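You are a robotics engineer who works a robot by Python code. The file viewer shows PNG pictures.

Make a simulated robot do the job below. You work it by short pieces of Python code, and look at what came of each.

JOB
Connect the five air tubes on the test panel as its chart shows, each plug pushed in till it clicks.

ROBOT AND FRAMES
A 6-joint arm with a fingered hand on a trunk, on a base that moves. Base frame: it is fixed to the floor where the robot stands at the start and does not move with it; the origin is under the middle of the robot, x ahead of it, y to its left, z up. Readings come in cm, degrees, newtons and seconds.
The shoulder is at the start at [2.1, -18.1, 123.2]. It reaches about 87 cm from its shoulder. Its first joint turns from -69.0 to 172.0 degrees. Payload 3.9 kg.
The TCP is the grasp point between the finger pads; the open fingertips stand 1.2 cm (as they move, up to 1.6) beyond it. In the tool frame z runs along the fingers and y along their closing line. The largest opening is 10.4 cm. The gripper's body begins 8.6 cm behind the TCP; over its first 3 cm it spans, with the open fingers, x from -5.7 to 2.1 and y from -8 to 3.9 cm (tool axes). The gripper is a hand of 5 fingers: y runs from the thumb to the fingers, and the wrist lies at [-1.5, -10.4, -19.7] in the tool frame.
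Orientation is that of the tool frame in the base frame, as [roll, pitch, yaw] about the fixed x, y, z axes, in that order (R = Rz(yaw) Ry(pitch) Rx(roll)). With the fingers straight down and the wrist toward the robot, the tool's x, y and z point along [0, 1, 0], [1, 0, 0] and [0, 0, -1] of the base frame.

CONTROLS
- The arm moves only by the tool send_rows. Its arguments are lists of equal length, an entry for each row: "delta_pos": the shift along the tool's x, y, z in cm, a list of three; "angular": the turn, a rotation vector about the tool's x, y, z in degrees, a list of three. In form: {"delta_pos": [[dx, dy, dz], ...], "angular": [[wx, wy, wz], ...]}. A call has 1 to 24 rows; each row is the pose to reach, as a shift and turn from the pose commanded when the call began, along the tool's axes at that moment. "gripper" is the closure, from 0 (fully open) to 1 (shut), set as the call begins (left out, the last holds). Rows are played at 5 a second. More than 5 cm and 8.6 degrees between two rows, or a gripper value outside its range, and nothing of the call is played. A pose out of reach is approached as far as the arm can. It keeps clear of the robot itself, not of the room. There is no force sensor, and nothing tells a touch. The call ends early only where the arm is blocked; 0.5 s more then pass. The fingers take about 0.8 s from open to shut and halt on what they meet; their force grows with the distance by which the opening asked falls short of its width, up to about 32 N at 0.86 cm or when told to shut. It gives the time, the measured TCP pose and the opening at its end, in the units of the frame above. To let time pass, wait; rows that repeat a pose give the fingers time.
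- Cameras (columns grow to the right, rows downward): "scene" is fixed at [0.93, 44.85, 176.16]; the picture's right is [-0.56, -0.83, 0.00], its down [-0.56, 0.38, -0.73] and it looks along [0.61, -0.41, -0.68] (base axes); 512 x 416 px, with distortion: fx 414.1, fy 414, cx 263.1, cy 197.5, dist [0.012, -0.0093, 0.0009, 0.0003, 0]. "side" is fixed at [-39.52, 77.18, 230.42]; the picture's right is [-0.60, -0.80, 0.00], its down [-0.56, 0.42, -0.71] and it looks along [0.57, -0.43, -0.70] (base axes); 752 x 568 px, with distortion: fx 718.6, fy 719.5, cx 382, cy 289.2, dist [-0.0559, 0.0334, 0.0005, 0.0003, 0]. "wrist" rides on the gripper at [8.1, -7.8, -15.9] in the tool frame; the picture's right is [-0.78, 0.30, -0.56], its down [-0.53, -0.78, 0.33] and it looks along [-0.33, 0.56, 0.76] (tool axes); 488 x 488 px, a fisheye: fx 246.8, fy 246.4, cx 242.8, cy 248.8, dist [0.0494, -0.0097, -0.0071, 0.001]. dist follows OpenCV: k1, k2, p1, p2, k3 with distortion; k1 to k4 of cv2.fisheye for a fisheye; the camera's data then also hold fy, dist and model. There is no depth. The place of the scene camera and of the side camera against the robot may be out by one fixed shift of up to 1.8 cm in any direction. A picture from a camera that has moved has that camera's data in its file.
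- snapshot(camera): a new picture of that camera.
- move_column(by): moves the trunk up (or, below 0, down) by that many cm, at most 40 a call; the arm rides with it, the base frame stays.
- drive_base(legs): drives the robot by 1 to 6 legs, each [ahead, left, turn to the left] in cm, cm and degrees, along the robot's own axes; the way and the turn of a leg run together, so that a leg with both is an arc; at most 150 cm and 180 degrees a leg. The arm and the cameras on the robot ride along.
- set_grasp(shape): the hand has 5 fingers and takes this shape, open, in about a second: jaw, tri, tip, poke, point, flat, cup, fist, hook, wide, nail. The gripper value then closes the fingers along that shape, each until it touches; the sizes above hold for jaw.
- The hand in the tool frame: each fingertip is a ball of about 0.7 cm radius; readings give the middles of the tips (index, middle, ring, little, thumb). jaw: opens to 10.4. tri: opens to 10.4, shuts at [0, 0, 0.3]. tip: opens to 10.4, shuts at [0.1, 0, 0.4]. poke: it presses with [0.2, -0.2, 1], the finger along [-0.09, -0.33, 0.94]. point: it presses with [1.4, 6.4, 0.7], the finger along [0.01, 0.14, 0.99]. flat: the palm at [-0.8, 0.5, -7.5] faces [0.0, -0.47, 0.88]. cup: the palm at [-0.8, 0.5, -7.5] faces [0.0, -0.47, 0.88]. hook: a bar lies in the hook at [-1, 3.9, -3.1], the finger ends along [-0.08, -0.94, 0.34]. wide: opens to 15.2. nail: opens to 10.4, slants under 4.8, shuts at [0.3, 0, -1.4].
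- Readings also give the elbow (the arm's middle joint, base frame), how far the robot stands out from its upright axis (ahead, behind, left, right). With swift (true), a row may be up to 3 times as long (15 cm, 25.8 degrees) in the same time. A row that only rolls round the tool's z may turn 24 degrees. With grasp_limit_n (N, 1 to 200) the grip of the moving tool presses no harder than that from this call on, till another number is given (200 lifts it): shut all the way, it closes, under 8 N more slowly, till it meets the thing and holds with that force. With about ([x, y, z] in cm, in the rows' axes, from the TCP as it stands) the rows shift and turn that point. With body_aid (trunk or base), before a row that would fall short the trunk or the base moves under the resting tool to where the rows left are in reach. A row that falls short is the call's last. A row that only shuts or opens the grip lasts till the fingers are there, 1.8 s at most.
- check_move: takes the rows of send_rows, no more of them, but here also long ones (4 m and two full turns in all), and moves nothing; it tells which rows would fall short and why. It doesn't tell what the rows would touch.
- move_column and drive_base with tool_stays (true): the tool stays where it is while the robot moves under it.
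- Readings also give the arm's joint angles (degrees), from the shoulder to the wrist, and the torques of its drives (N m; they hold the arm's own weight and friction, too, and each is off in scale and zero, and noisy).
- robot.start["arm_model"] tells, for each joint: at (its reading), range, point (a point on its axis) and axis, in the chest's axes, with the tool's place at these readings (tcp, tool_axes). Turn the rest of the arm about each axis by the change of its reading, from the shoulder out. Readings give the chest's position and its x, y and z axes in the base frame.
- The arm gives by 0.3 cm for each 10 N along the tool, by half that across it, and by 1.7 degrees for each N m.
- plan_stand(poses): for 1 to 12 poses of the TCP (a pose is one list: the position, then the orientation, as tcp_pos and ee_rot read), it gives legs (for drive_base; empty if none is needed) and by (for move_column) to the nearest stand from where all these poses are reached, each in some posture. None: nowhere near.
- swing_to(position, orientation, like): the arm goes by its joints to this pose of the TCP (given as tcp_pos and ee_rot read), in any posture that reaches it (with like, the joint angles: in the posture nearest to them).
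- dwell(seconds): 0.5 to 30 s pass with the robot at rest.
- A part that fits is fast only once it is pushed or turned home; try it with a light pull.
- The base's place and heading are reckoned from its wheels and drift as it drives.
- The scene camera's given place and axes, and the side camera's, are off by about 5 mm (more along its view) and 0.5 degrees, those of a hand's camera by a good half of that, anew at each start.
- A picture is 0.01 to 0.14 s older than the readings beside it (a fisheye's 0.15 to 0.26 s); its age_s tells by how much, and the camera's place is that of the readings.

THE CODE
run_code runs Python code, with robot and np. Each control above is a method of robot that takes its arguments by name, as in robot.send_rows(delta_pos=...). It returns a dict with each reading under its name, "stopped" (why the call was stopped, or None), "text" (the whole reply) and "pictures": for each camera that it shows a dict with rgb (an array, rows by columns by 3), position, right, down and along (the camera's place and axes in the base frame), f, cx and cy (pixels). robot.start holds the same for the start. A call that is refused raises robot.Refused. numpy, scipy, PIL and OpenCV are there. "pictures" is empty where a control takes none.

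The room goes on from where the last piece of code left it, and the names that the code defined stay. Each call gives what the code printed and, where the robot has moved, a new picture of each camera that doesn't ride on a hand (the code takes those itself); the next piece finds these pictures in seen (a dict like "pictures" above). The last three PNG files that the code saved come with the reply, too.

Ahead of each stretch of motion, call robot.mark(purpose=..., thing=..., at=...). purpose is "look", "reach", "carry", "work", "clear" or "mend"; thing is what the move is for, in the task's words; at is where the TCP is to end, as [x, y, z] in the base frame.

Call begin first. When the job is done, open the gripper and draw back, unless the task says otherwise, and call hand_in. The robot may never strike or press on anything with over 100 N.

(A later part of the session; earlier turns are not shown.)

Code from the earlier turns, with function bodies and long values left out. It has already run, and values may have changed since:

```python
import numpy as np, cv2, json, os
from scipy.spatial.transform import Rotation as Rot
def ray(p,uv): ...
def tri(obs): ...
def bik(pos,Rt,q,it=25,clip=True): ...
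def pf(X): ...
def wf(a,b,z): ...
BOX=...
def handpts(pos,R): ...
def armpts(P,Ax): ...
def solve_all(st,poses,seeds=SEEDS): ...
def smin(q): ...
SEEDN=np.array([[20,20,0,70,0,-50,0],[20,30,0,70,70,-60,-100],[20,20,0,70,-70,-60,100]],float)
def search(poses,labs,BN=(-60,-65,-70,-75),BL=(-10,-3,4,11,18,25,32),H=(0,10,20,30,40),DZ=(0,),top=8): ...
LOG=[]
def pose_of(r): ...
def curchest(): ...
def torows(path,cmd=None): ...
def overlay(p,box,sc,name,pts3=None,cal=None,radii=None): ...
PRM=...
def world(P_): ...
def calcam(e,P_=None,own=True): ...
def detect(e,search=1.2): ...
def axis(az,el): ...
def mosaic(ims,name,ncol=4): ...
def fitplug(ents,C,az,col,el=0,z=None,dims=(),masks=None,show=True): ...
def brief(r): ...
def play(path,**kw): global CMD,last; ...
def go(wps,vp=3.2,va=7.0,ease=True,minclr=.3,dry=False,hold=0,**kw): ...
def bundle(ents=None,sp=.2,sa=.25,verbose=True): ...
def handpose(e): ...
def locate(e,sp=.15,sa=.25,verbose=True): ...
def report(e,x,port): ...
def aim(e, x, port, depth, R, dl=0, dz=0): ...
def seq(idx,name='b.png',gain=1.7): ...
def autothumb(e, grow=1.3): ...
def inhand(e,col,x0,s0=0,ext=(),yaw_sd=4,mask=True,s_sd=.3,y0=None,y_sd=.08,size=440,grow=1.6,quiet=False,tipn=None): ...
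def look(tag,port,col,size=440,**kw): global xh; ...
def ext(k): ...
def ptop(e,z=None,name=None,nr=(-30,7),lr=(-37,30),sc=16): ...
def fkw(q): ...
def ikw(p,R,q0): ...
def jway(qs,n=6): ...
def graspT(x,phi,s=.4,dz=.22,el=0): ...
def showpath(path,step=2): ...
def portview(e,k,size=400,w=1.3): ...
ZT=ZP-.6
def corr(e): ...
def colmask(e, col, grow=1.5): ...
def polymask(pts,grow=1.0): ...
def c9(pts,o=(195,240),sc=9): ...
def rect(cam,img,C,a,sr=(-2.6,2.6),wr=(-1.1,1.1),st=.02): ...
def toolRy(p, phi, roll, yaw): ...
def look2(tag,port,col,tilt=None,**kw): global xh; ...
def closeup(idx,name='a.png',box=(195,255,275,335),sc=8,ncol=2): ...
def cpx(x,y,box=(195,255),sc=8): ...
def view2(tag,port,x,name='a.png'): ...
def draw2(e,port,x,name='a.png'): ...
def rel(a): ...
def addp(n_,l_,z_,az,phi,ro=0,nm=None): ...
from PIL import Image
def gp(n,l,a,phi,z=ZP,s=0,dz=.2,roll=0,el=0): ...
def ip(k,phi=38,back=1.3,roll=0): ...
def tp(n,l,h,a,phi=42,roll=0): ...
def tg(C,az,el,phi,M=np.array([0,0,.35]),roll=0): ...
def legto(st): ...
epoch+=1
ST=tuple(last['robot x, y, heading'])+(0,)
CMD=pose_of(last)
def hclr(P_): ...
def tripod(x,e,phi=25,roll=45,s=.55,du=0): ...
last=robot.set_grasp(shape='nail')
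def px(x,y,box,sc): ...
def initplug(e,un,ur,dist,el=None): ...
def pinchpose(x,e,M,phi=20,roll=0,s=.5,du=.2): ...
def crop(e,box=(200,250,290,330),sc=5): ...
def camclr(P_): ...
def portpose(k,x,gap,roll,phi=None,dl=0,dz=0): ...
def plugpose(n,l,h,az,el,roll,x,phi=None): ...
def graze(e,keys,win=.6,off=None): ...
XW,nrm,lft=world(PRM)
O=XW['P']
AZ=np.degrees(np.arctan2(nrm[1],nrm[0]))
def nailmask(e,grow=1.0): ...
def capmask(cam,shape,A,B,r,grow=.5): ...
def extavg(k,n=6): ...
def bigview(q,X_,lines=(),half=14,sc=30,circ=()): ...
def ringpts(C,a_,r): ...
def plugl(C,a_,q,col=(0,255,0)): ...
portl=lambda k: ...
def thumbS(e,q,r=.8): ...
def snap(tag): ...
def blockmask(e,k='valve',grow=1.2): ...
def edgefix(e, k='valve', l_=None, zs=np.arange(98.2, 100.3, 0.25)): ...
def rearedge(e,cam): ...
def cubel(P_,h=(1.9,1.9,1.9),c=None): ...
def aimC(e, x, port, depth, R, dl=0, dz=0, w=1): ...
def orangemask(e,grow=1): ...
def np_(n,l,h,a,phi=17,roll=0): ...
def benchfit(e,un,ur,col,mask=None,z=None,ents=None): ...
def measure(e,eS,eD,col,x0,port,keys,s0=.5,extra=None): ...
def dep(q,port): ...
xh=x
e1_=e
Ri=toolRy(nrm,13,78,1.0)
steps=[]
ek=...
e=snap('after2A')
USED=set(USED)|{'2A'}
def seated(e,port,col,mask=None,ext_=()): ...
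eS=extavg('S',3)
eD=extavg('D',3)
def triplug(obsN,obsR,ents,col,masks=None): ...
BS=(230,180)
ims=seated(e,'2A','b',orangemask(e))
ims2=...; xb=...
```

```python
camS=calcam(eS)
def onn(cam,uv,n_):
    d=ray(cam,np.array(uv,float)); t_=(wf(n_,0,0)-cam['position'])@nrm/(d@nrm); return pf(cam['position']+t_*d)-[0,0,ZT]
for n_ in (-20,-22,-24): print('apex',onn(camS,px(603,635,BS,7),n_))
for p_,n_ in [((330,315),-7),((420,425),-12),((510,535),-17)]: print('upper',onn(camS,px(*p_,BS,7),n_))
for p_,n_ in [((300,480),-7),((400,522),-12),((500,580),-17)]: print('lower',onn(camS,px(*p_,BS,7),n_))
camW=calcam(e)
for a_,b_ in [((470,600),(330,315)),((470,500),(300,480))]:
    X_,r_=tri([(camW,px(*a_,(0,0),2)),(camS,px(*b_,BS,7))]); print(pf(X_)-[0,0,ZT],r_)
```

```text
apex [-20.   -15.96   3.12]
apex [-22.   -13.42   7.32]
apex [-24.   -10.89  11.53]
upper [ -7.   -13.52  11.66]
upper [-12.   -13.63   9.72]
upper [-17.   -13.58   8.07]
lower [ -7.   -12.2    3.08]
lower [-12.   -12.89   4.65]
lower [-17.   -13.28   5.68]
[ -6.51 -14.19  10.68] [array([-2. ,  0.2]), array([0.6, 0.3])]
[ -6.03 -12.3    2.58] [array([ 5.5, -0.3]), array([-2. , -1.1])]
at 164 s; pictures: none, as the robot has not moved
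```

```python
HS=np.array([[8.45,-8.3,-16.65,1.3],[4,-8.3,-16.7,1.],[-1.5,-7.1,-15.3,3.6],[-1.5,-4.5,-12,3.8],[-3.3,-1,-10.3,2.5],[0,-1,-10.3,2.4],[.8,2,-8,1.5],[-1.7,2,-8,1.7],[-4.5,1,-8.5,1.4],
 [0,-3.8,-6.8,1.9],[.2,-4.2,-4.2,1.1],[.3,-4.3,-1.9,1.0],[.3,3.7,-2.3,.85],[.5,4.2,-4.6,1.0],[-1,.7,-2.9,.85],[-1.1,3,-3.9,1],[-2.7,.6,-3.7,.85],[-2.9,2.9,-4.6,1],[-4,.5,-4.8,.8],[-4.4,2.4,-5.4,.9],[-2.5,-.7,-5.5,.7],[-3.6,-.8,-6.2,.7]])
e_=LOG[[q['tag'] for q in LOG].index('after2A')]; hp_,hR=handpose(e_)
im=overlay(eS,(270,170,350,250),10,None,pts3=hp_+HS[1:,:3]@hR.T,cal=calcam(eS),radii=HS[1:,3]); Image.fromarray(im).save('a.png')
from scipy.interpolate import CubicSpline
def curve(pts,n=60):
    pts=np.array(pts,float); s_=np.r_[0,np.cumsum(np.linalg.norm(np.diff(pts,axis=0),axis=1))]; return CubicSpline(s_,pts)(np.linspace(0,s_[-1],n))+[0,0,ZT]
TUBES={'b1up':curve([(-3.2,-14.4,11.2),(-6.5,-14.1,10.9),(-12,-13.7,9.9),(-18,-13.5,8.8),(-21.8,-13.5,6.5)]),'b1lo':curve([(-21.8,-13.5,6.5),(-18,-13.3,4.6),(-12,-12.8,4.2),(-7,-12.3,3),(-3.8,-12.1,1.9)])}
def addplug(k):
    c=pf(XW[k]); BOX['plug'+k]=np.array([[-3.2,c[1]-.6,c[2]-.6],[0,c[1]+.6,c[2]+.6]])
addplug('2A')
def tubeclr(path,arm=True):
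    out={}; q=np.array(last['joint angles'],float)[None]; c,Rc=curchest()
    for i,(p,R_) in enumerate(path):
        hp,hr=handpts(p[None],R_[None]); X=hp[0]; r=hr
        if arm:
            q,e__,P,Ax=bik(((p-c)@Rc)[None],(Rc.T@R_)[None],q,it=14); ap,ar=armpts(P,Ax); X=np.vstack([X,ap[0]@Rc.T+c]); r=np.r_[r,np.ravel(ar)]
        Xp=pf(X)
        for k,T in TUBES.items():
            D=np.linalg.norm(Xp[:,None]-T[None],axis=2)-r[:,None]-.26; j=np.unravel_index(D.argmin(),D.shape)
            if k not in out or D[j]<out[k][0]: out[k]=(round(float(D[j]),1),i,int(j[0]))
    return out
def check(wps,**kw):
    path=go(wps,dry=True,**kw); cl=[camclr(p_) for p_ in path]; print('cam',min(cl,key=lambda c:c[1]),'tubes',tubeclr(path)); return path
gp_=pf(xb[:3]-.55*axis(xb[3],xb[4]))-[0,0,ZT]; print(gp_)
G=np_(gp_[0]+.1,gp_[1],gp_[2]+.25,14,18,-12)
wps=[np_(-8,-19,15,0,16,55),np_(-9,-12,16,5,17,10),np_(-7.5,-5.5,11,12,18,-22),np_(-4.5,-6.5,4.5,14,18,-28),np_(gp_[0]-.2,gp_[1]+.6,3.6,14,18,-26)]
path=check(wps); path=check(wps+[G]); hclr(G)
```

```text
[ -2.56 -12.08   1.23]
q_end [ 42. -10.  45. -73. -71. 105.] err 0.69 armclr 3.9 handclr 1.1 smin 5.8 maxstep 12 margin -1
rows 21 selfd 11.6
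cam ('valve', np.float64(1.51)) tubes {'b1up': (0.6, 20, 7), 'b1lo': (1.1, 20, 16)}
q_end [ 43.  -8.  48. -56. -72.  99.] err 0.69 armclr 4.0 handclr 0.0 smin 5.8 maxstep 12 margin -1
rows 23 selfd 11.6
cam ('valve', np.float64(0.43)) tubes {'b1up': (0.5, 22, 4), 'b1lo': (0.1, 22, 14)}
table 11 0.02 [-3.49 -8.08 87.14]
valve 0 0.85 [ -2.15  -0.2  102.49]
plug2A 6 1.2 [ -3.66 -13.21  94.27]
at 164 s; pictures: a.png
```

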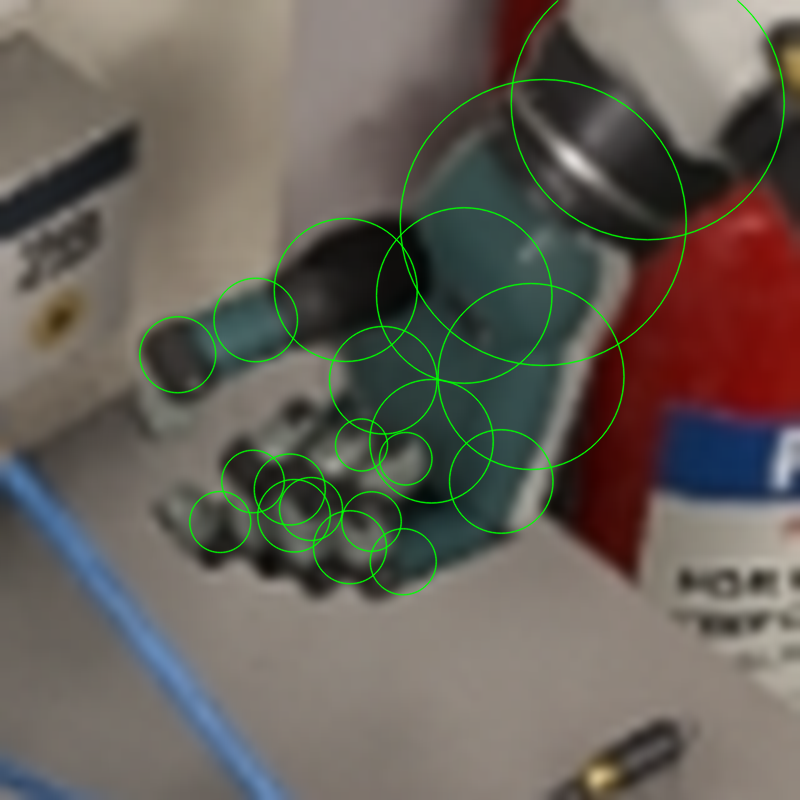

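```python
HS[15,1]+=.6; HS[17,1]+=.6; HS[19,1]+=.5; HS[13,1]+=.3; HS[14,1]-=.4; HS[16,1]-=.3
showpath(path,2)
```

```text
q_end [ 43.  -8.  48. -56. -72.  99.] err 0.69 armclr 4.0 handclr 0.0 smin 5.8 maxstep 12 margin -1
0 [ -6.39 -16.54  97.78] [  50.   28.   64.   61. -103.  106.] arm 7.6 hand 5.0 self 13.6 tool z [ 0.13  0.96 -0.23]
2 [ -7.11 -17.3   99.13] [  49.   26.   74.   49. -108.  110.] arm 9.6 hand 4.7 self 13.8 tool z [ 0.17  0.9  -0.41]
4 [ -7.79 -17.38 100.27] [  50.   21.   81.   32. -115.  108.] arm 10.2 hand 3.3 self 13.7 tool z [ 0.19  0.78 -0.6 ]
6 [ -8.11 -15.64 100.44] [  50.   11.   83.   10. -116.  100.] arm 11.0 hand 4.3 self 13.1 tool z [ 0.21  0.62 -0.75]
8 [ -8.41 -13.81 100.55] [  50.    2.   82.  -13. -115.   91.] arm 11.3 hand 5.2 self 12.3 tool z [ 0.23  0.44 -0.87]
10 [ -8.6  -11.92 100.42] [  48.   -7.   80.  -34. -109.   84.] arm 10.6 hand 5.9 self 11.7 tool z [ 0.26  0.23 -0.94]
12 [-8.06 -9.61 98.71] [ 44. -14.  76. -52. -97.  83.] arm 11.1 hand 4.9 self 11.6 tool z [ 0.31  0.03 -0.95]
14 [-7.36 -7.22 96.64] [ 40. -19.  69. -68. -86.  87.] arm 12.3 hand 5.0 self 12.0 tool z [ 0.37 -0.16 -0.91]
16 [-5.61 -6.69 92.66] [ 39. -18.  57. -77. -79.  97.] arm 8.1 hand 4.5 self 12.9 tool z [ 0.42 -0.28 -0.86]
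18 [-3.25 -9.54 88.95] [ 41. -13.  46. -77. -73. 105.] arm 4.0 hand 1.6 self 13.5 tool z [ 0.44 -0.3  -0.85]
20 [ -2.19 -12.34  87.25] [ 43.  -9.  46. -65. -71. 102.] arm 5.2 hand 0.5 self 13.2 tool z [ 0.39 -0.18 -0.9 ]
22 [ -2.08 -12.47  86.17] [ 43.  -8.  48. -56. -72.  99.] arm 6.4 hand 0.0 self 13.0 tool z [ 0.36 -0.08 -0.93]
at 164 s; pictures: none, as the robot has not moved
```

```python
G=np_(gp_[0]+.1,gp_[1],gp_[2]+.25,14,19,-8)
wps=[np_(-7.5,-19,14.5,0,26,55),np_(-8,-12,15.5,4,32,12),np_(-7,-5.8,10.5,10,26,-18),np_(-4.5,-6.8,4.5,14,20,-25),np_(gp_[0]-.2,gp_[1]+.6,3.5,14,19,-22)]
path=check(wps+[G]); hclr(G)
robot.mark(purpose='reach',thing='second plug of the blue tube',at=[float(v) for v in G[0]])
go(wps,hold=2,minclr=.5)
e=snap('pre_b1n'); e['rings']=graze(e,['1B','1A']); locate(e); Image.fromarray(e['rgb']).resize((976,976),Image.BICUBIC).save('a.png')
```

```text
q_end [ 43.  -8.  50. -51. -72.  97.] err 0.00 armclr 5.0 handclr 0.3 smin 5.9 maxstep 12 margin 4
rows 23 selfd 12.3
cam ('valve', np.float64(0.46)) tubes {'b1up': (0.1, 22, 4), 'b1lo': (-0.3, 22, 14)}
table 11 0.32 [-3.5  -8.06 87.44]
valve 0 0.92 [ -2.18  -1.3  103.32]
plug2A 6 1.2 [ -3.65 -13.69  94.19]
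q_end [ 42. -10.  48. -69. -71. 102.] err 0.00 armclr 5.0 handclr 1.2 smin 5.9 maxstep 12 margin 4
rows 23 selfd 12.3
t 167.2 stop None tcp [59.76  5.14 97.83] err(n,l,z) [-4.63  2.96  9.56] rot err [20.99 -4.65 -5.24] gap 2.75 tips [0.2, 2.16, -1.28] [0.28, -2.06, -1.5]
   q [38.4, -15.4, 0.0, 80.3, -54.0, -87.3, 91.0] tq [15.89, -2.86, 0.84, 6.32, -1.21, 0.52, 0.15]
1B [ 0.19 -0.67] 8764 | 1A [ 0.13 -1.1 ] 10625 | 
locate ['1B', '1A'] res px 0.02 corr [-0.08  0.08  0.05 -0.07  0.03  0.2 ] hand-cmd(n,l,z) [-4.68  3.03  9.61] [20.93 -4.58 -5.05]
at 167 s; pictures: scene, side, a.png
```

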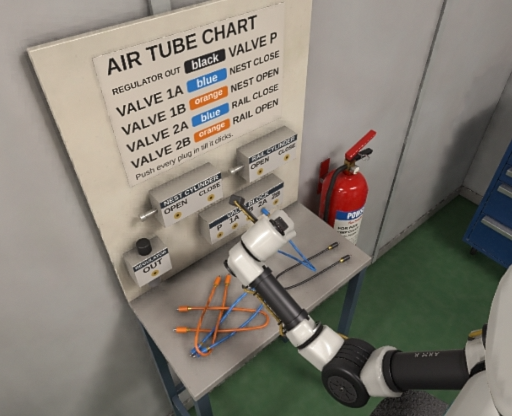

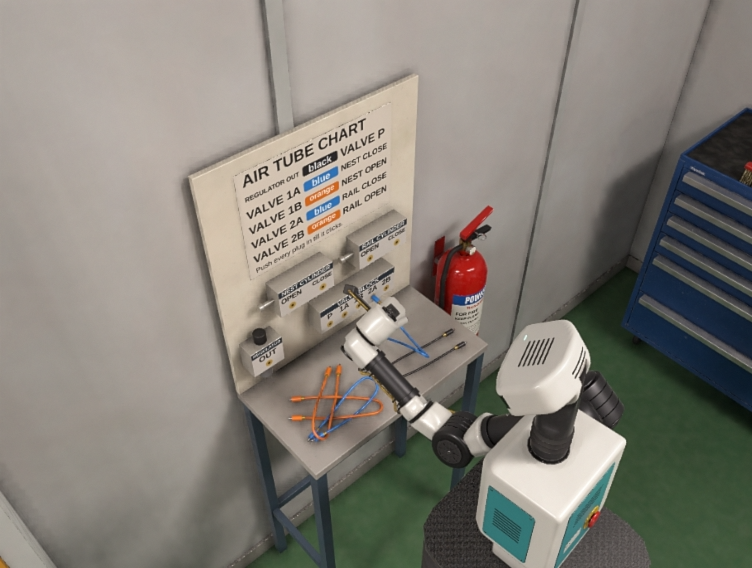

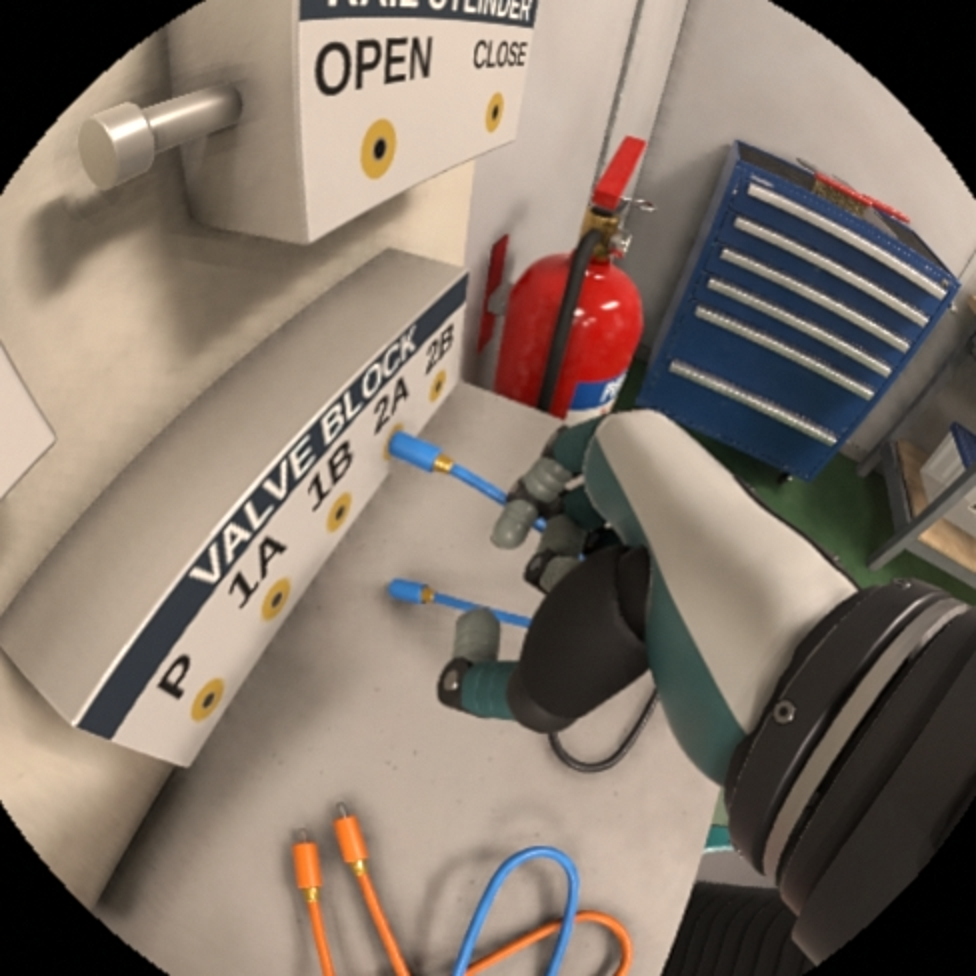

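```python
CMD=pose_of(last)
def play(path,**kw):
    global last,CMD
    i=0
    while i<len(path):
        j=i+1
        while j<len(path) and j-i<24 and np.linalg.norm(Rot.from_matrix(CMD[1].T@path[j][1]).as_rotvec())<2.6: j+=1
        last=robot.send_rows(**torows(path[i:j]),**kw); CMD=(path[j-1][0].copy(),path[j-1][1].copy()); brief(last); i=j
        if last['stopped'] or 'out of reach' in last['text']: print(last['text']); CMD=pose_of(last); raise RuntimeError('short')
    return True
def rcheck(path):
    sub=path if len(path)<=24 else [path[int(round(t))] for t in np.linspace(0,len(path)-1,24)]
    t=robot.check_move(**torows(sub))['text']; print('check:',t[:300].replace('\n',' | ')); return t
def quality(st,poses):
    q,ok,cl,bd,mar=solve_all(st,poses,SEEDN); sm=smin(q.reshape(-1,7)).reshape(ok.shape)
    sc=np.where(ok&(q[...,5]<0)&(q[...,1]<90),np.minimum(np.minimum(np.minimum(np.minimum(cl*4,bd*3+3),mar),sm*4),(q[...,1]+12)*1.5),-50)
    i=sc.argmax(1); return sc.max(1),q[np.arange(len(q)),i]
XN=np.array([.86,-.15,-.95,13,0.])
poses=[G,wps[-1],wps[-3],portpose('RC',XN,-1.3,45),portpose('RC',XN,3.5,45),portpose('RO',XN,-1.3,45),portpose('RO',XN,3.5,45),portpose('2B',XN,-1.3,70),np_(-6,2.8,.9,-45),np_(-5,5.5,.9,-57)]
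labs=['G','preG','cross','RC','RCpre','RO','ROpre','2B','o2','o1']
out=search(poses,labs,BN=(-64,-68,-72,-76),BL=(10,14,18,22,26),H=(0,10,20,30),DZ=(0,8),top=10)
sc,q=quality(out[0][7],poses); print(np.round(q),np.round(sc))
```

```text
6.7 -50.0 (-72, 18, 30, 8) [0, 1] ['RO:6', '2B:-50', 'o2:-50', 'o1:-50']
6.4 -50.0 (-64, 26, 20, 8) [21, 8] ['RO:3', '2B:-50', 'o2:-5', 'o1:-50']
6.3 -50.0 (-72, 10, 30, 8) [0, 0] ['RC:7', 'RO:2', 'ROpre:2', 'o2:-50', 'o1:-50']
6.2 -50.0 (-72, 14, 30, 8) [0, 1] ['RO:4', 'ROpre:6', '2B:-50', 'o2:-50', 'o1:-50']
5.7 -50.0 (-68, 14, 30, 8) [0, 1] ['cross:8', 'RCpre:-50', 'RO:5', 'o2:-5', 'o1:-50']
5.6 -50.0 (-72, 22, 30, 8) [0, 2] ['RC:-50', '2B:-50', 'o2:-50', 'o1:-50']
5.5 -50.0 (-76, 10, 30, 8) [0, 0] ['RCpre:6', 'ROpre:1', '2B:-50', 'o2:-50', 'o1:-50']
5.4 -50.0 (-72, 26, 30, 8) [0, 2] ['RC:-50', 'RCpre:6', '2B:-50', 'o2:-50', 'o1:-50']
5.3 -50.0 (-68, 10, 30, 8) [0, 1] ['cross:3', 'RCpre:-50', 'RO:1', 'o2:-50', 'o1:-50']
5.3 -50.0 (-76, 18, 30, 8) [0, 0] ['RC:-50', 'ROpre:6', '2B:-50', 'o2:-50', 'o1:-50']
[[  26.   23.    0.   57.  -27.  -69.  106.]
 [  26.   19.    0.   55.  -45.  -70.  110.]
 [  19.   15.    0.   81.  -44.  -84.  105.]
 [  64.   52.    0.   41.   33. -102.   86.]
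 [  34.   67.    0.   70.   65. -101.  105.]
 [  51.   48.    0.   65.   42. -109.  105.]
 [  32.   62.    0.   85.   63. -105.  119.]
 [  48.   50.    0.   35.   66.  -99.   80.]
 [  50.    6.    0.   31.  -25. -103.  158.]
 [  50.    5.    0.   35.  -18. -115.  168.]] [ 29.  20.  21.   9.  12.   6.  10. -50. -50. -50.]
at 167 s; pictures: none, as the robot has not moved
```

```python
import time
print(SEEDN)
def camok(k,roll,phi=13.5):
    return min((camclr(portpose(k,XN,g_,roll,phi)) for g_ in (-1.0,0,1.5)),key=lambda c:c[1] if c[0]!='panel' else c[1]+.6)
for k in ['P','1A','1B','2B','OUT','RC','RO','NC','NO']:
    ok=[r_ for r_ in range(-70,111,2) if (lambda c:c[1]>.5 or (c[0]=='panel' and c[1]>-.15))(camok(k,r_))]
    runs=[]; 
    for r_ in ok:
        if runs and r_-runs[-1][1]==2: runs[-1][1]=r_
        else: runs.append([r_,r_])
    print(k,runs)
```

```text
[[  20.   20.    0.   70.    0.  -50.    0.]
 [  20.   30.    0.   70.   70.  -60. -100.]
 [  20.   20.    0.   70.  -70.  -60.  100.]]
P [[36, 40], [88, 90]]
1A [[-46, -38], [22, 36], [88, 92], [110, 110]]
1B [[-70, -38], [8, 22], [86, 110]]
2B [[-40, -24], [52, 100]]
OUT [[-70, 36], [88, 90]]
RC [[-70, 110]]
RO [[-40, 110]]
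NC [[-70, 90]]
NO [[-70, 100]]
at 167 s; pictures: none, as the robot has not moved
```

```python
opts=[('RC',0),('RC',25),('RC',50),('RO',0),('RO',25),('RO',50),('2B',55),('2B',75),('1B',-40),('1B',14),('1A',-40),('1A',26),('P',-29),('P',38),('NC',0),('NC',25),('NC',50),('NO',0),('NO',25),('NO',50),('OUT',0),('OUT',30)]
poses=[portpose(k,XN,g_,r_,13.5) for k,r_ in opts for g_ in (-1.3,3.5)]+[G,wps[-1]]
t0=time.time(); TAB={}
for bn in (-62,-66,-70,-74,-78):
  for bl in range(6,62,6):
    for h in (0,10,20,30,40):
      for dz in (0,11):
        b=wf(bn,bl,0); sc,q=quality((b[0],b[1],h,dz),poses); TAB[(bn,bl,h,dz)]=sc.reshape(-1,2).min(1)
print(time.time()-t0)
names=[f'{k}{r_}' for k,r_ in opts]+['G']
for i,nm in enumerate(names):
    best=sorted(TAB,key=lambda s_:-TAB[s_][i])[:3]; print(nm,[(s_,round(TAB[s_][i])) for s_ in best],'n>8:',sum(v[i]>8 for v in TAB.values()))
```

```text
54.9226336479187
RC0 [((-66, 24, 0, 11), 22), ((-66, 30, 10, 11), 21), ((-62, 30, 0, 11), 19)] n>8: 71
RC25 [((-66, 30, 20, 11), 14), ((-70, 24, 20, 11), 12), ((-74, 18, 30, 11), 11)] n>8: 15
RC50 [((-74, 6, 30, 11), 12), ((-70, 6, 30, 11), 12), ((-74, 12, 30, 11), 11)] n>8: 7
RO0 [((-66, 30, 0, 11), 21), ((-66, 42, 20, 11), 20), ((-70, 30, 10, 11), 20)] n>8: 75
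RO25 [((-62, 42, 10, 11), 13), ((-66, 36, 20, 11), 12), ((-78, 18, 40, 11), 12)] n>8: 17
RO50 [((-78, 6, 40, 11), 14), ((-74, 18, 30, 11), 13), ((-78, 12, 40, 11), 12)] n>8: 11
2B55 [((-66, 6, 30, 11), 12), ((-62, 12, 20, 0), 12), ((-66, 12, 30, 11), 12)] n>8: 34
2B75 [((-62, 6, 20, 0), 19), ((-66, 6, 20, 0), 18), ((-62, 6, 20, 11), 18)] n>8: 35
1B-40 [((-62, 42, 20, 0), 13), ((-66, 30, 20, 0), 13), ((-66, 24, 20, 0), 13)] n>8: 161
1B14 [((-62, 24, 30, 11), 12), ((-70, 18, 40, 11), 12), ((-66, 30, 30, 11), 12)] n>8: 73
1A-40 [((-62, 42, 40, 11), 11), ((-66, 48, 40, 11), 11), ((-66, 42, 40, 11), 11)] n>8: 153
1A26 [((-62, 24, 30, 11), 12), ((-70, 18, 40, 11), 12), ((-66, 30, 30, 11), 12)] n>8: 72
P-29 [((-70, 54, 40, 11), 13), ((-66, 42, 40, 11), 13), ((-70, 48, 40, 11), 13)] n>8: 140
P38 [((-66, 30, 30, 11), 11), ((-74, 30, 40, 11), 11), ((-66, 36, 30, 11), 11)] n>8: 83
NC0 [((-66, 48, 0, 11), 21), ((-66, 54, 10, 11), 21), ((-62, 54, 0, 11), 19)] n>8: 72
NC25 [((-66, 54, 20, 11), 14), ((-70, 48, 20, 11), 12), ((-74, 42, 30, 11), 11)] n>8: 17
NC50 [((-78, 24, 40, 11), 14), ((-78, 18, 40, 11), 13), ((-74, 30, 30, 11), 12)] n>8: 15
NO0 [((-66, 54, 0, 11), 21), ((-70, 54, 10, 11), 20), ((-62, 60, 0, 11), 19)] n>8: 57
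NO25 [((-66, 60, 20, 11), 12), ((-78, 42, 40, 11), 12), ((-66, 60, 10, 11), 12)] n>8: 15
NO50 [((-78, 30, 40, 11), 14), ((-74, 42, 30, 11), 13), ((-78, 36, 40, 11), 12)] n>8: 16
OUT0 [((-66, 60, 10, 11), 27), ((-66, 54, 10, 11), 26), ((-70, 54, 20, 11), 24)] n>8: 101
OUT30 [((-62, 60, 0, 11), 17), ((-66, 60, 10, 11), 17), ((-62, 54, 0, 11), 17)] n>8: 105
G [((-62, 36, 40, 11), 23), ((-62, 48, 0, 0), 22), ((-62, 42, 40, 11), 22)] n>8: 219
at 167 s; pictures: none, as the robot has not moved
```

```python
e['cmd']=(CMD[0].copy(),CMD[1].copy()); detect(e); locate(e)
xo1,i1=benchfit(e,px(304,843,(0,0),2),px(310,886,(0,0),2),'o'); xo2,i2=benchfit(e,px(346,818,(0,0),2),px(357,860,(0,0),2),'o')
eS=extavg('S',3); eD=extavg('D',3)
ims=seated(e,'2A','b'); mosaic(i1+i2+ims,'a.png')
ptop(e,name='b.png',nr=(-26,5),lr=(-16,26),sc=24); ptop(eD,name='c.png',nr=(-26,5),lr=(-16,26),sc=24);
```

```text
locate ['P', '1A', '1B', '2B', 'RC', 'RO'] res px 0.17 corr [ 0.02 -0.01  0.1   0.3   0.16 -0.01] hand-cmd(n,l,z) [-0.03  0.09  0.05] [ 0.3   0.16 -0.01]
plug n,l,h [-4.52  5.03  0.6 ] dir -53.5 el -5.1
plug n,l,h [-5.88  2.56  0.61] dir -45.5 el -2.3
2A nose-port (n,l,z) [-0.39  0.18  0.26] dir -7.8 el -5.0
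at 167 s; pictures: a.png, b.png, c.png
```

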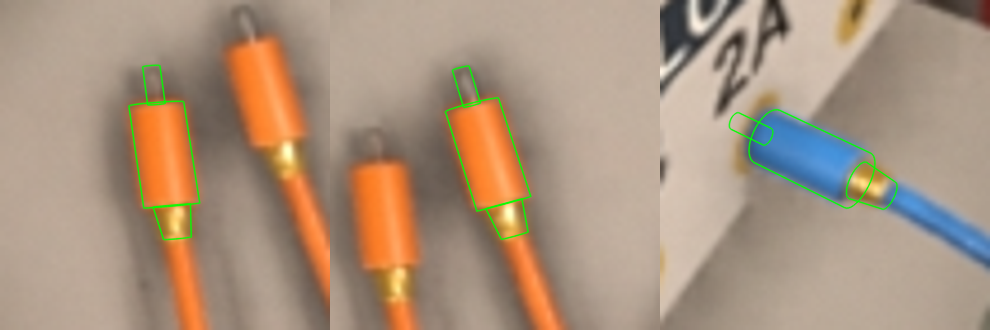

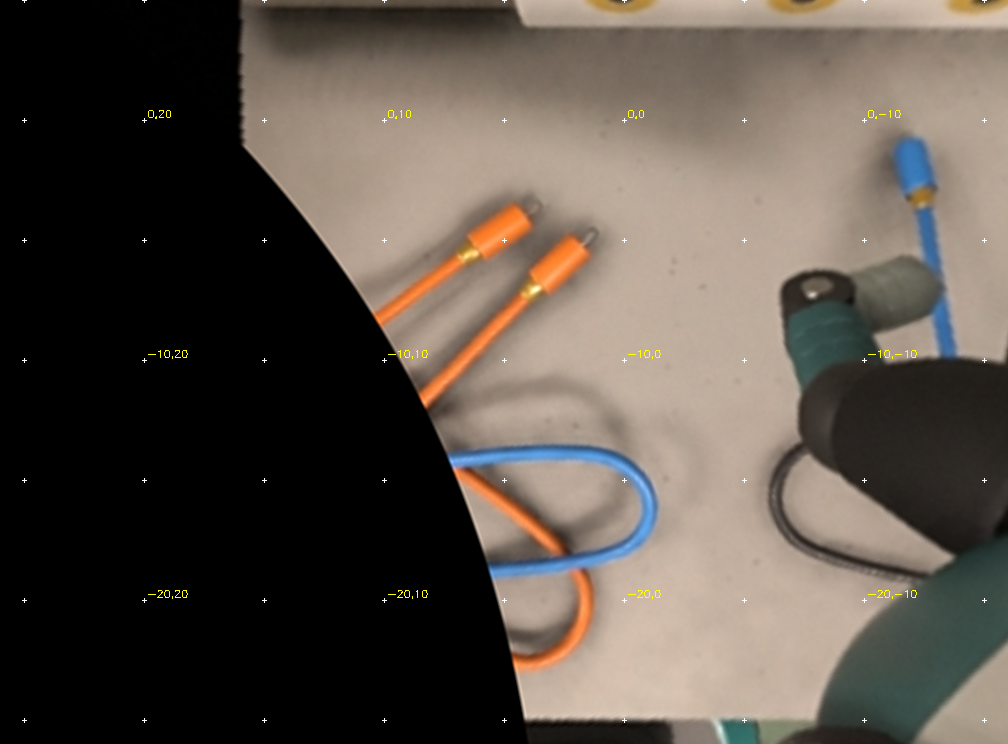

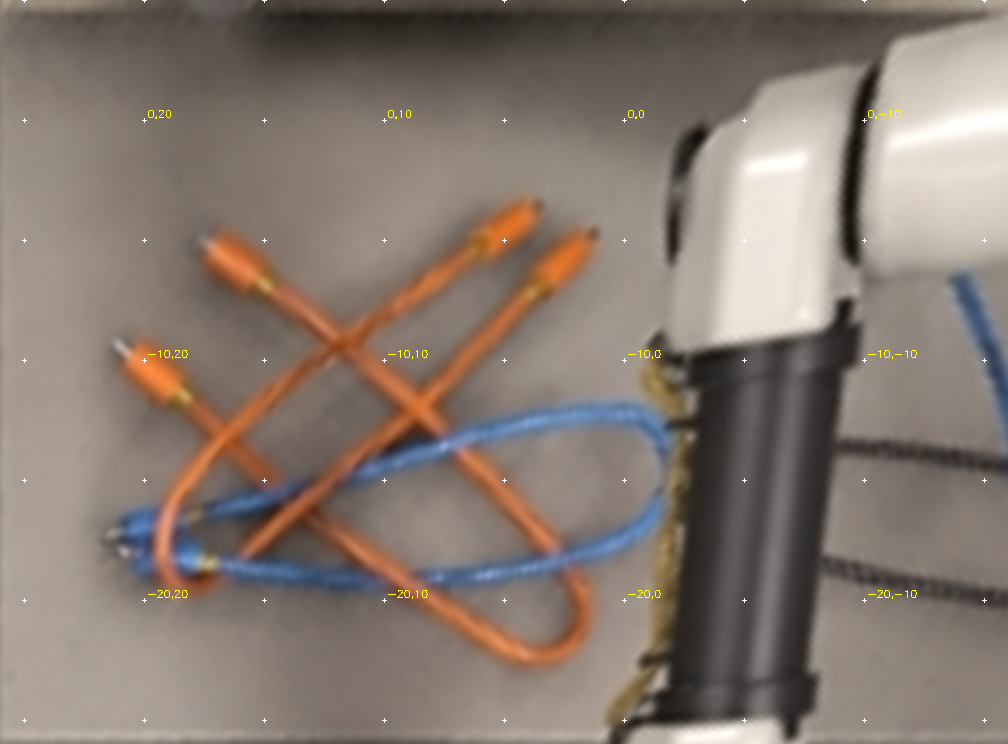

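```python
eS=extavg('S',8); eD=extavg('D',8)
def sharp(im): 
    f=im.astype(float); return np.clip(f+1.0*(f-cv2.GaussianBlur(f,(0,0),1.0)),0,255).astype(np.uint8)
Image.fromarray(sharp(eS['rgb'])[285:365,168:258]).resize((1260,1120),Image.LANCZOS).save('a.png')
Image.fromarray(sharp(eD['rgb'])[375:450,285:375]).resize((1260,1050),Image.LANCZOS).save('b.png')
q=[q for q in LOG if q['tag']=='pre2A_2'][0]; Image.fromarray(q['rgb'][275:370,185:275]).resize((900,950),Image.LANCZOS).save('c.png')
```

```text
at 167 s; pictures: a.png, b.png, c.png
```

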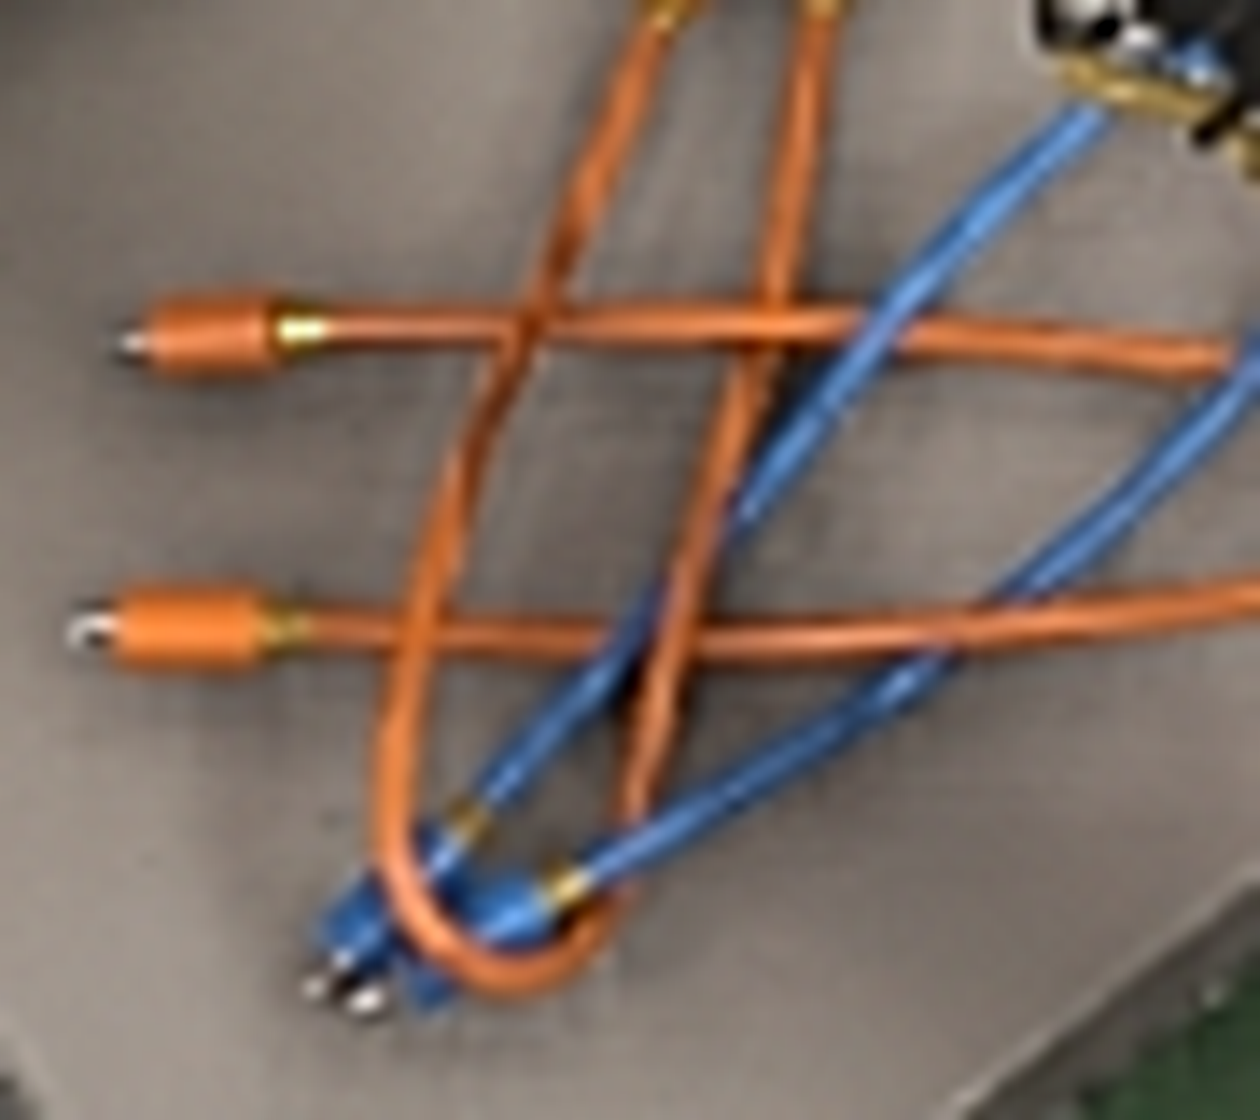

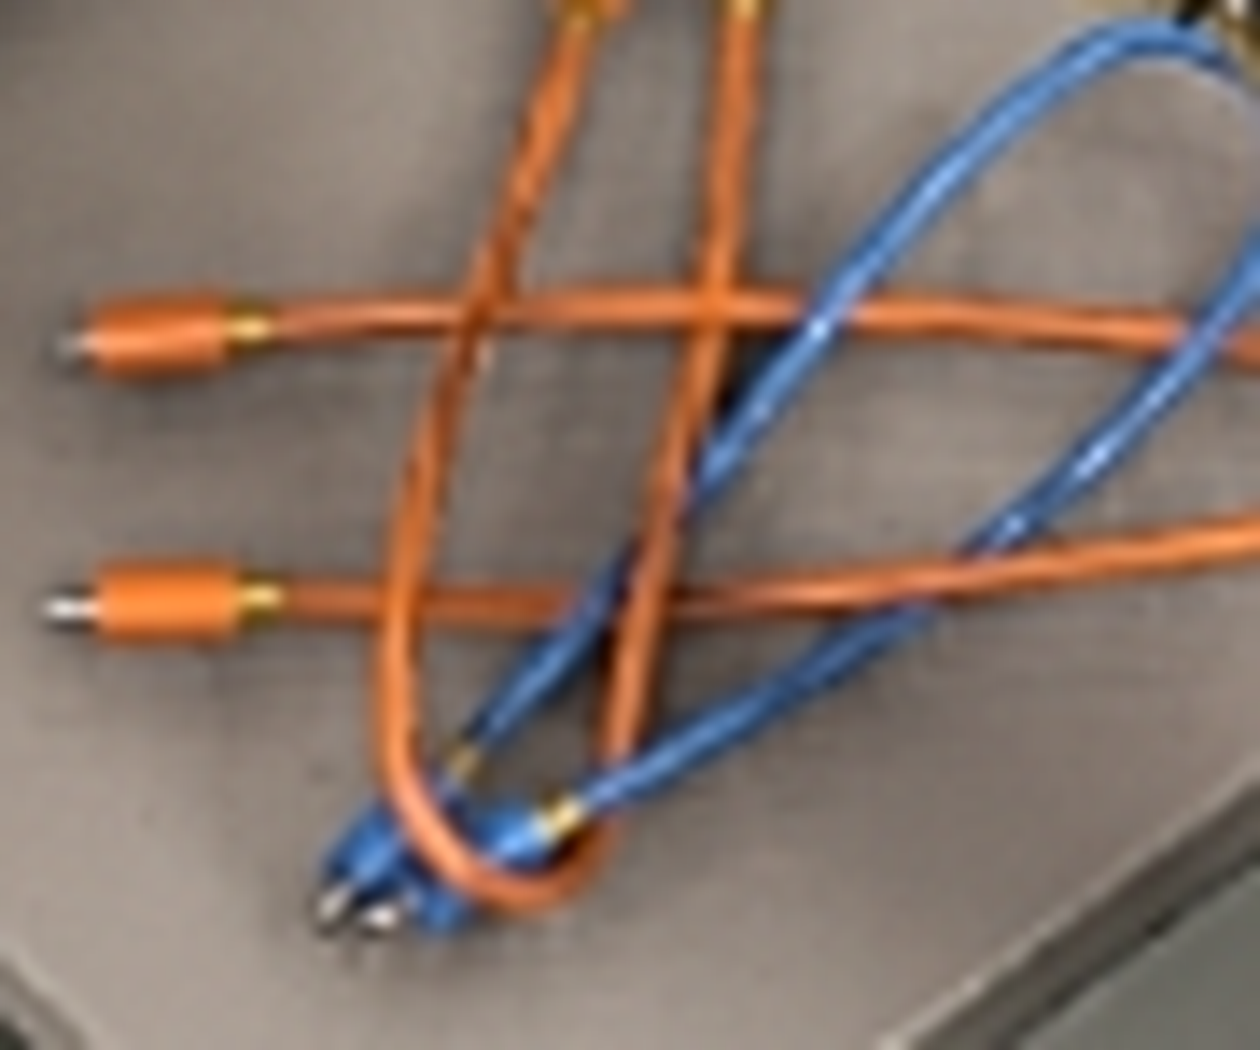

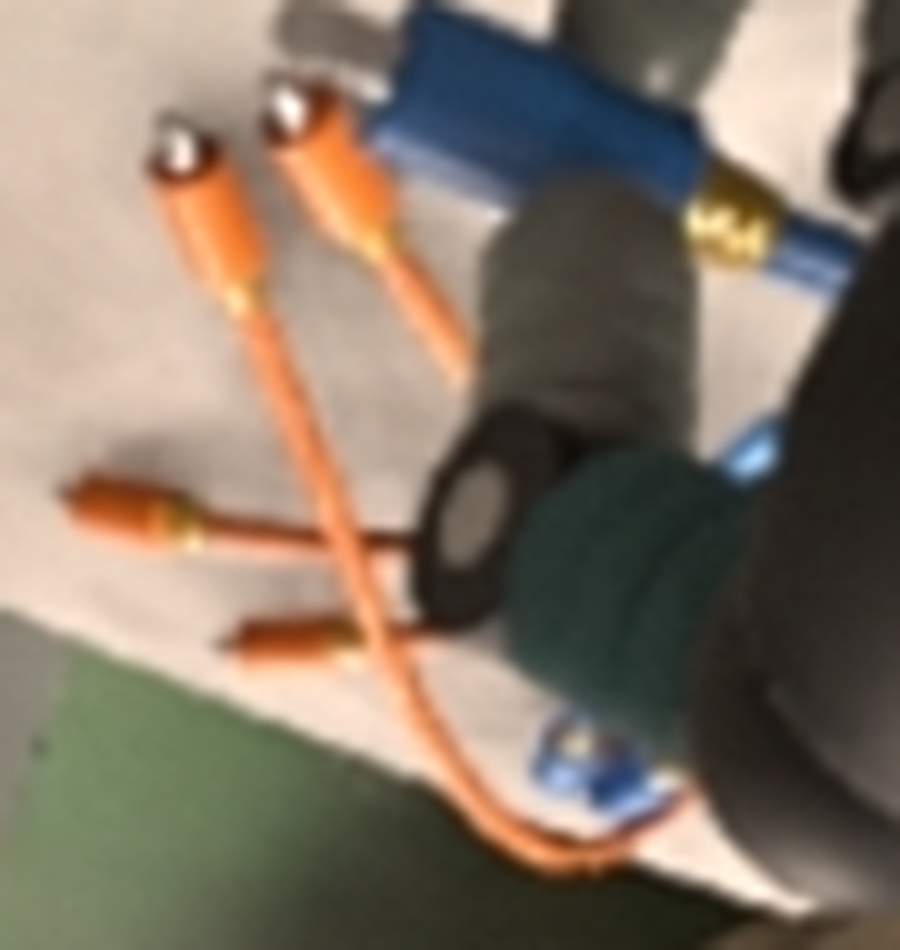

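```python
g1=pf(xo1[:3]-.62*axis(xo1[3],0)); print(g1)
Go=np_(g1[0],g1[1],.88,-52,18); print(camclr(Go)); hclr(Go)
poses=[Go,np_(g1[0]-.5,g1[1],4,-52,20),np_(-8,7,11,-50,28),np_(-8,16,18,-45,30),np_(-10,-3,18,-15,25,30)]
labs=['o1','pre','up','left','mid']
out=search(poses,labs,BN=(-60,-64,-68,-72),BL=(18,26,34,42,50),H=(-20,-10,0,10,20),DZ=(0,11),top=12)
sc,q=quality(out[0][7],poses); print(np.round(q),np.round(sc))
```

```text
[-4.89  5.53 86.72]
('panel', np.float64(-1.03))
table 11 0.29 [-1.45  8.12 87.41]
panel 0 -0.44 [  3.69   8.04 103.96]
reg 2 -0.71 [-2.83 14.44 99.6 ]
knob 2 0.6 [-2.83 14.44 99.6 ]
5.2 -50.0 (-68, 50, 10, 11) [0, 8] ['o1:-50', 'pre:-50']
5.1 -50.0 (-68, 42, 10, 11) [3, 10] ['o1:-50', 'pre:-50', 'left:6']
4.6 -50.0 (-64, 50, 10, 11) [0, 10] ['o1:-50', 'pre:-50', 'left:5']
4.5 -50.0 (-64, 50, 0, 11) [0, 10] ['o1:-50', 'pre:-50', 'left:4']
4.3 -50.0 (-72, 42, 20, 11) [0, 6] ['o1:-50', 'pre:-50', 'left:6']
4.1 -50.0 (-68, 50, 20, 11) [0, 8] ['o1:-50', 'pre:-50', 'left:2']
4.0 -50.0 (-60, 50, 0, 11) [0, 10] ['o1:-50', 'pre:-50', 'left:3']
4.0 -50.0 (-68, 50, 0, 0) [0, 2] ['o1:-50', 'pre:-50', 'left:4']
3.9 -50.0 (-72, 34, 20, 11) [0, 6] ['o1:-50', 'pre:-50', 'left:4']
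3.4 -50.0 (-64, 42, 10, 11) [11, 15] ['o1:-50', 'pre:-50', 'left:2']
3.1 -50.0 (-60, 50, 10, 11) [0, 10] ['o1:-50', 'pre:-10', 'left:1']
3.0 -50.0 (-72, 50, 10, 11) [0, 5] ['o1:-50', 'pre:-50', 'up:-50']
[[  63.   10.    0.    1.  -29.  -79.  148.]
 [  48.   10.    0.   35.  -27.  -95.  141.]
 [  57.   10.    0.   23.  -38.  -90.  150.]
 [  49.    1.    0.   50.  -46. -106.  139.]
 [  36.   40.    0.   71.   23.  -90.  109.]] [-50. -50.  12.   9.  25.]
at 167 s; pictures: none, as the robot has not moved
```

```python
for a_,t_ in [(-40,22),(-36,20),(-36,24),(-32,20)]:
    Go=np_(g1[0],g1[1],.9,a_,t_); print(a_,t_,camclr(Go),pf(Go[0]+Go[1]@np.array([-1.5,-10.4,-19.7]))); hclr(Go)
Go=np_(g1[0],g1[1],.9,-36,22)
poses=[Go,np_(g1[0]-.5,g1[1],4,-36,23),np_(-8,7,11,-36,28),np_(-8,17,18,-32,30),np_(-10,-3,18,-15,25,30)]
out=search(poses,labs,BN=(-60,-64,-68,-72),BL=(18,26,34,42,50),H=(-10,0,10,20,30),DZ=(0,11),top=12)
sc,q=quality(out[0][7],poses); print(np.round(q),np.round(sc))
```

```text
-40 22 ('panel', np.float64(0.8)) [ -4.56  18.78 103.25]
table 11 0.3 [-2.12  8.77 87.42]
panel 0 1.22 [  2.03  10.5  104.15]
reg 1 1.16 [ -1.14  13.17 102.53]
-36 20 ('panel', np.float64(0.76)) [ -5.03  18.42 103.54]
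table 11 0.3 [-2.35  8.94 87.42]
panel 0 1.11 [  2.14  10.61 104.07]
reg 1 1.29 [ -1.26  13.08 102.6 ]
-36 24 ('panel', np.float64(1.73)) [ -5.95  19.09 102.94]
table 11 0.29 [-2.37  8.96 87.41]
reg 1 1.49 [ -2.13  13.72 102.44]
-32 20 ('panel', np.float64(1.22)) [ -5.94  18.37 103.54]
table 11 0.3 [-2.6   9.1  87.42]
panel 0 1.49 [  1.76  11.08 104.07]
reg 1 1.47 [ -1.8   13.31 102.6 ]
9.4 2.7 (-60, 50, 10, 11) [0, 10] ['o1:3', 'pre:6', 'left:8']
8.6 -50.0 (-64, 50, 10, 11) [0, 10] ['o1:-50', 'pre:7']
8.6 2.5 (-64, 42, 10, 11) [11, 15] ['o1:3', 'pre:8', 'left:3']
8.0 0.3 (-60, 50, 0, 11) [0, 10] ['o1:3', 'pre:7', 'left:0']
7.8 -50.0 (-68, 50, 20, 11) [0, 8] ['o1:-50', 'pre:7', 'left:7']
7.5 0.3 (-60, 42, 10, 11) [19, 17] ['o1:3', 'pre:7', 'left:0']
7.4 2.7 (-68, 50, 10, 0) [0, 2] ['o1:3', 'pre:5', 'left:5']
7.2 -50.0 (-68, 42, 20, 11) [1, 10] ['o1:-50', 'pre:7', 'left:5']
6.9 -50.0 (-68, 50, 10, 11) [0, 8] ['o1:-50', 'pre:-50']
6.5 -50.0 (-72, 50, 20, 11) [0, 5] ['o1:-50', 'pre:-50']
6.5 2.0 (-64, 34, 20, 11) [25, 16] ['o1:3', 'pre:7', 'up:6', 'left:2']
6.2 -50.0 (-72, 50, 20, 0) [0, 0] ['o1:-50', 'pre:6', 'left:3']
[[  38.   12.    0.   38.  -33.  -82.  137.]
 [  35.   13.    0.   50.  -32.  -88.  133.]
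 [  27.   13.    0.   74.  -34. -100.  128.]
 [  29.   -0.    0.   86.  -49. -107.  119.]
 [   9.   59.    0.   96.   44.  -85.  128.]] [ 3.  6. 15.  8. 18.]
at 167 s; pictures: none, as the robot has not moved
```

```python
Go=np_(g1[0],g1[1],.9,-34,24)
poses=[Go,np_(g1[0]-.5,g1[1],4,-34,25),np_(-8,7,11,-34,34),np_(-7,16,18,-30,38),np_(-9,-3,18,-15,32,30)]
out=search(poses,labs,BN=(-62,-66,-70,-74),BL=(22,26,30,34,38,42),H=(10,15,20,25,30),DZ=(11,),top=14)
sc,q=quality(out[0][7],poses); print(np.round(q),np.round(sc))
```

```text
11.9 5.9 (-66, 42, 15, 11) [7, 12] ['o1:6']
11.6 6.4 (-62, 42, 15, 11) [16, 16] ['o1:6']
11.3 6.0 (-66, 38, 20, 11) [23, 13] ['o1:6']
11.1 6.2 (-66, 42, 20, 11) [6, 12] ['o1:6']
10.5 2.6 (-70, 38, 25, 11) [2, 8] ['o1:3']
10.4 5.2 (-66, 38, 15, 11) [23, 13] ['o1:6', 'left:5']
10.3 3.3 (-70, 34, 25, 11) [8, 7] ['o1:3']
10.1 5.8 (-66, 34, 20, 11) [25, 11] ['o1:6', 'left:6']
9.9 2.0 (-62, 42, 10, 11) [17, 16] ['o1:6', 'left:2']
9.8 -50.0 (-70, 42, 20, 11) [0, 8] ['o1:-50']
9.8 -50.0 (-70, 38, 20, 11) [2, 8] ['o1:-50']
9.3 2.3 (-62, 38, 15, 11) [25, 19] ['o1:6', 'left:2']
9.0 5.6 (-66, 30, 25, 11) [25, 9] ['o1:6', 'left:6']
8.9 -1.6 (-66, 34, 15, 11) [25, 11] ['o1:5', 'left:-2']
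[[  48.    9.    0.   22.  -38.  -78.  147.]
 [  42.    9.    0.   38.  -36.  -86.  141.]
 [  31.    7.    0.   66.  -42.  -96.  137.]
 [  34.   -4.    0.   73.  -55. -100.  131.]
 [  15.   46.    0.   97.   26.  -90.  134.]] [ 6. 11. 19. 13. 25.]
at 167 s; pictures: none, as the robot has not moved
```

```python
poses=[Go,np_(g1[0]-.5,g1[1],4,-34,25),np_(-8,7,11,-34,36),np_(-7,16,18,-28,42),np_(-9,-3,18,-15,34,30)]
out=search(poses,labs,BN=(-66,-69,-72,-75),BL=(26,30,34,38,42,46),H=(10,15,20,25,30),DZ=(0,),top=12)
sc,q=quality(out[0][7],poses); print(np.round(q),np.round(sc))
```

```text
11.4 6.4 (-69, 46, 10, 0) [0, 2] ['o1:6']
11.3 6.4 (-72, 46, 20, 0) [0, 1] ['o1:6']
11.2 6.4 (-69, 46, 15, 0) [0, 2] ['o1:6']
10.8 6.4 (-72, 42, 20, 0) [0, 1] ['o1:6']
10.3 6.4 (-66, 46, 10, 0) [0, 4] ['o1:6', 'pre:8']
10.2 6.4 (-69, 42, 15, 0) [0, 3] ['o1:6']
10.1 -50.0 (-72, 46, 15, 0) [0, 1] ['o1:-50']
9.6 6.2 (-66, 46, 15, 0) [0, 4] ['o1:6', 'pre:8']
9.6 -50.0 (-72, 42, 15, 0) [0, 1] ['o1:-50']
9.5 6.4 (-72, 38, 20, 0) [0, 0] ['o1:6']
9.3 0.0 (-75, 38, 25, 0) [0, 0] ['o1:0']
9.2 4.3 (-69, 42, 10, 0) [0, 3] ['o1:6', 'left:4']
[[  59.    8.    0.   21.  -39.  -83.  136.]
 [  55.    8.    0.   35.  -39.  -90.  131.]
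 [  44.    7.    0.   63.  -45.  -98.  126.]
 [  46.   -4.    0.   72.  -57.  -99.  121.]
 [  42.   37.    0.   84.   17. -101.  117.]] [ 6.  9. 17. 12. 14.]
at 167 s; pictures: none, as the robot has not moved
```

```python
def rebase(bn,bl,h,stay=True):
    global last,epoch,ST,CMD
    stn=tuple(wf(bn,bl,0)[:2])+(h,ST[3]); old=pose_of(last); off=(CMD[0]-old[0],CMD[1]@old[1].T)
    if stay: sc,q=quality(stn,[CMD]); print(sc,q); assert sc[0]>1
    last=robot.drive_base(legs=[legto(stn)],tool_stays=stay); new=pose_of(last); CMD=new; brief(last); print(last['robot x, y, heading'],'moved',new[0]-old[0])
    if last['stopped']: print(last['text'])
    epoch+=1; ST=tuple(last['robot x, y, heading'])+(ST[3],)
def reloc(e,verbose=False):
    global XW,nrm,lft,O,AZ
    bundle(verbose=False); XW,nrm,lft=world(PRM); O=XW['P']; AZ=np.degrees(np.arctan2(nrm[1],nrm[0])); print('epoch shift',PRM.get(f'e{epoch-1}'),'O',O,'AZ %.2f'%AZ); locate(e)
def topf(x): return np.r_[pf(x[:3]),x[3]-AZ,x[4]]
def frompf(y): return np.r_[wf(*y[:3]),y[3]+AZ,y[4]]
yo1,yo2,yb1=topf(xo1),topf(xo2),topf(xb)
robot.mark(purpose='reach',thing='orange tube plug',at=[float(v) for v in Go[0]])
rebase(-72,42,20)
wps=[np_(-7,1,8,-18,30),np_(g1[0]-.4,g1[1]+.2,3.4,-34,25)]
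path=check(wps); rcheck(path)
```

```text
[27.22] [[ 24.74  47.24   0.    80.45   4.01 -78.97  98.05]]
t 174.2 stop None tcp [59.94  5.76 97.83] err(n,l,z) [0. 0. 0.] rot err [0. 0. 0.] gap 2.75 tips [0.2, 2.16, -1.28] [0.28, -2.06, -1.5]
   q [23.7, 47.5, 0.0, 82.7, 4.4, -80.0, 98.6] tq [11.12, 13.72, 0.91, 4.98, -1.24, 0.4, 0.09]
[-9.55, 49.58, 20.2] moved [0.18 0.62 0.  ]
q_end [ 52.  15.  38. -34. -94. 134.] err 0.00 armclr 2.4 handclr 0.2 smin 5.2 maxstep 11 margin 20
rows 8 selfd 13.0
cam ('nest', np.float64(-0.04)) tubes {'b1up': (2.7, 0, 12), 'b1lo': (8.2, 1, 17)}
check: every row is in reach | fingertips at the last pose, as now bent (base frame): [[59.1, 18.1, 89.4], [58.1, 21.3, 92.0], [56.6, 22.6, 92.1], [55.5, 23.3, 92.1], [61.1, 21.9, 89.6]]
at 174 s; pictures: scene, side
```

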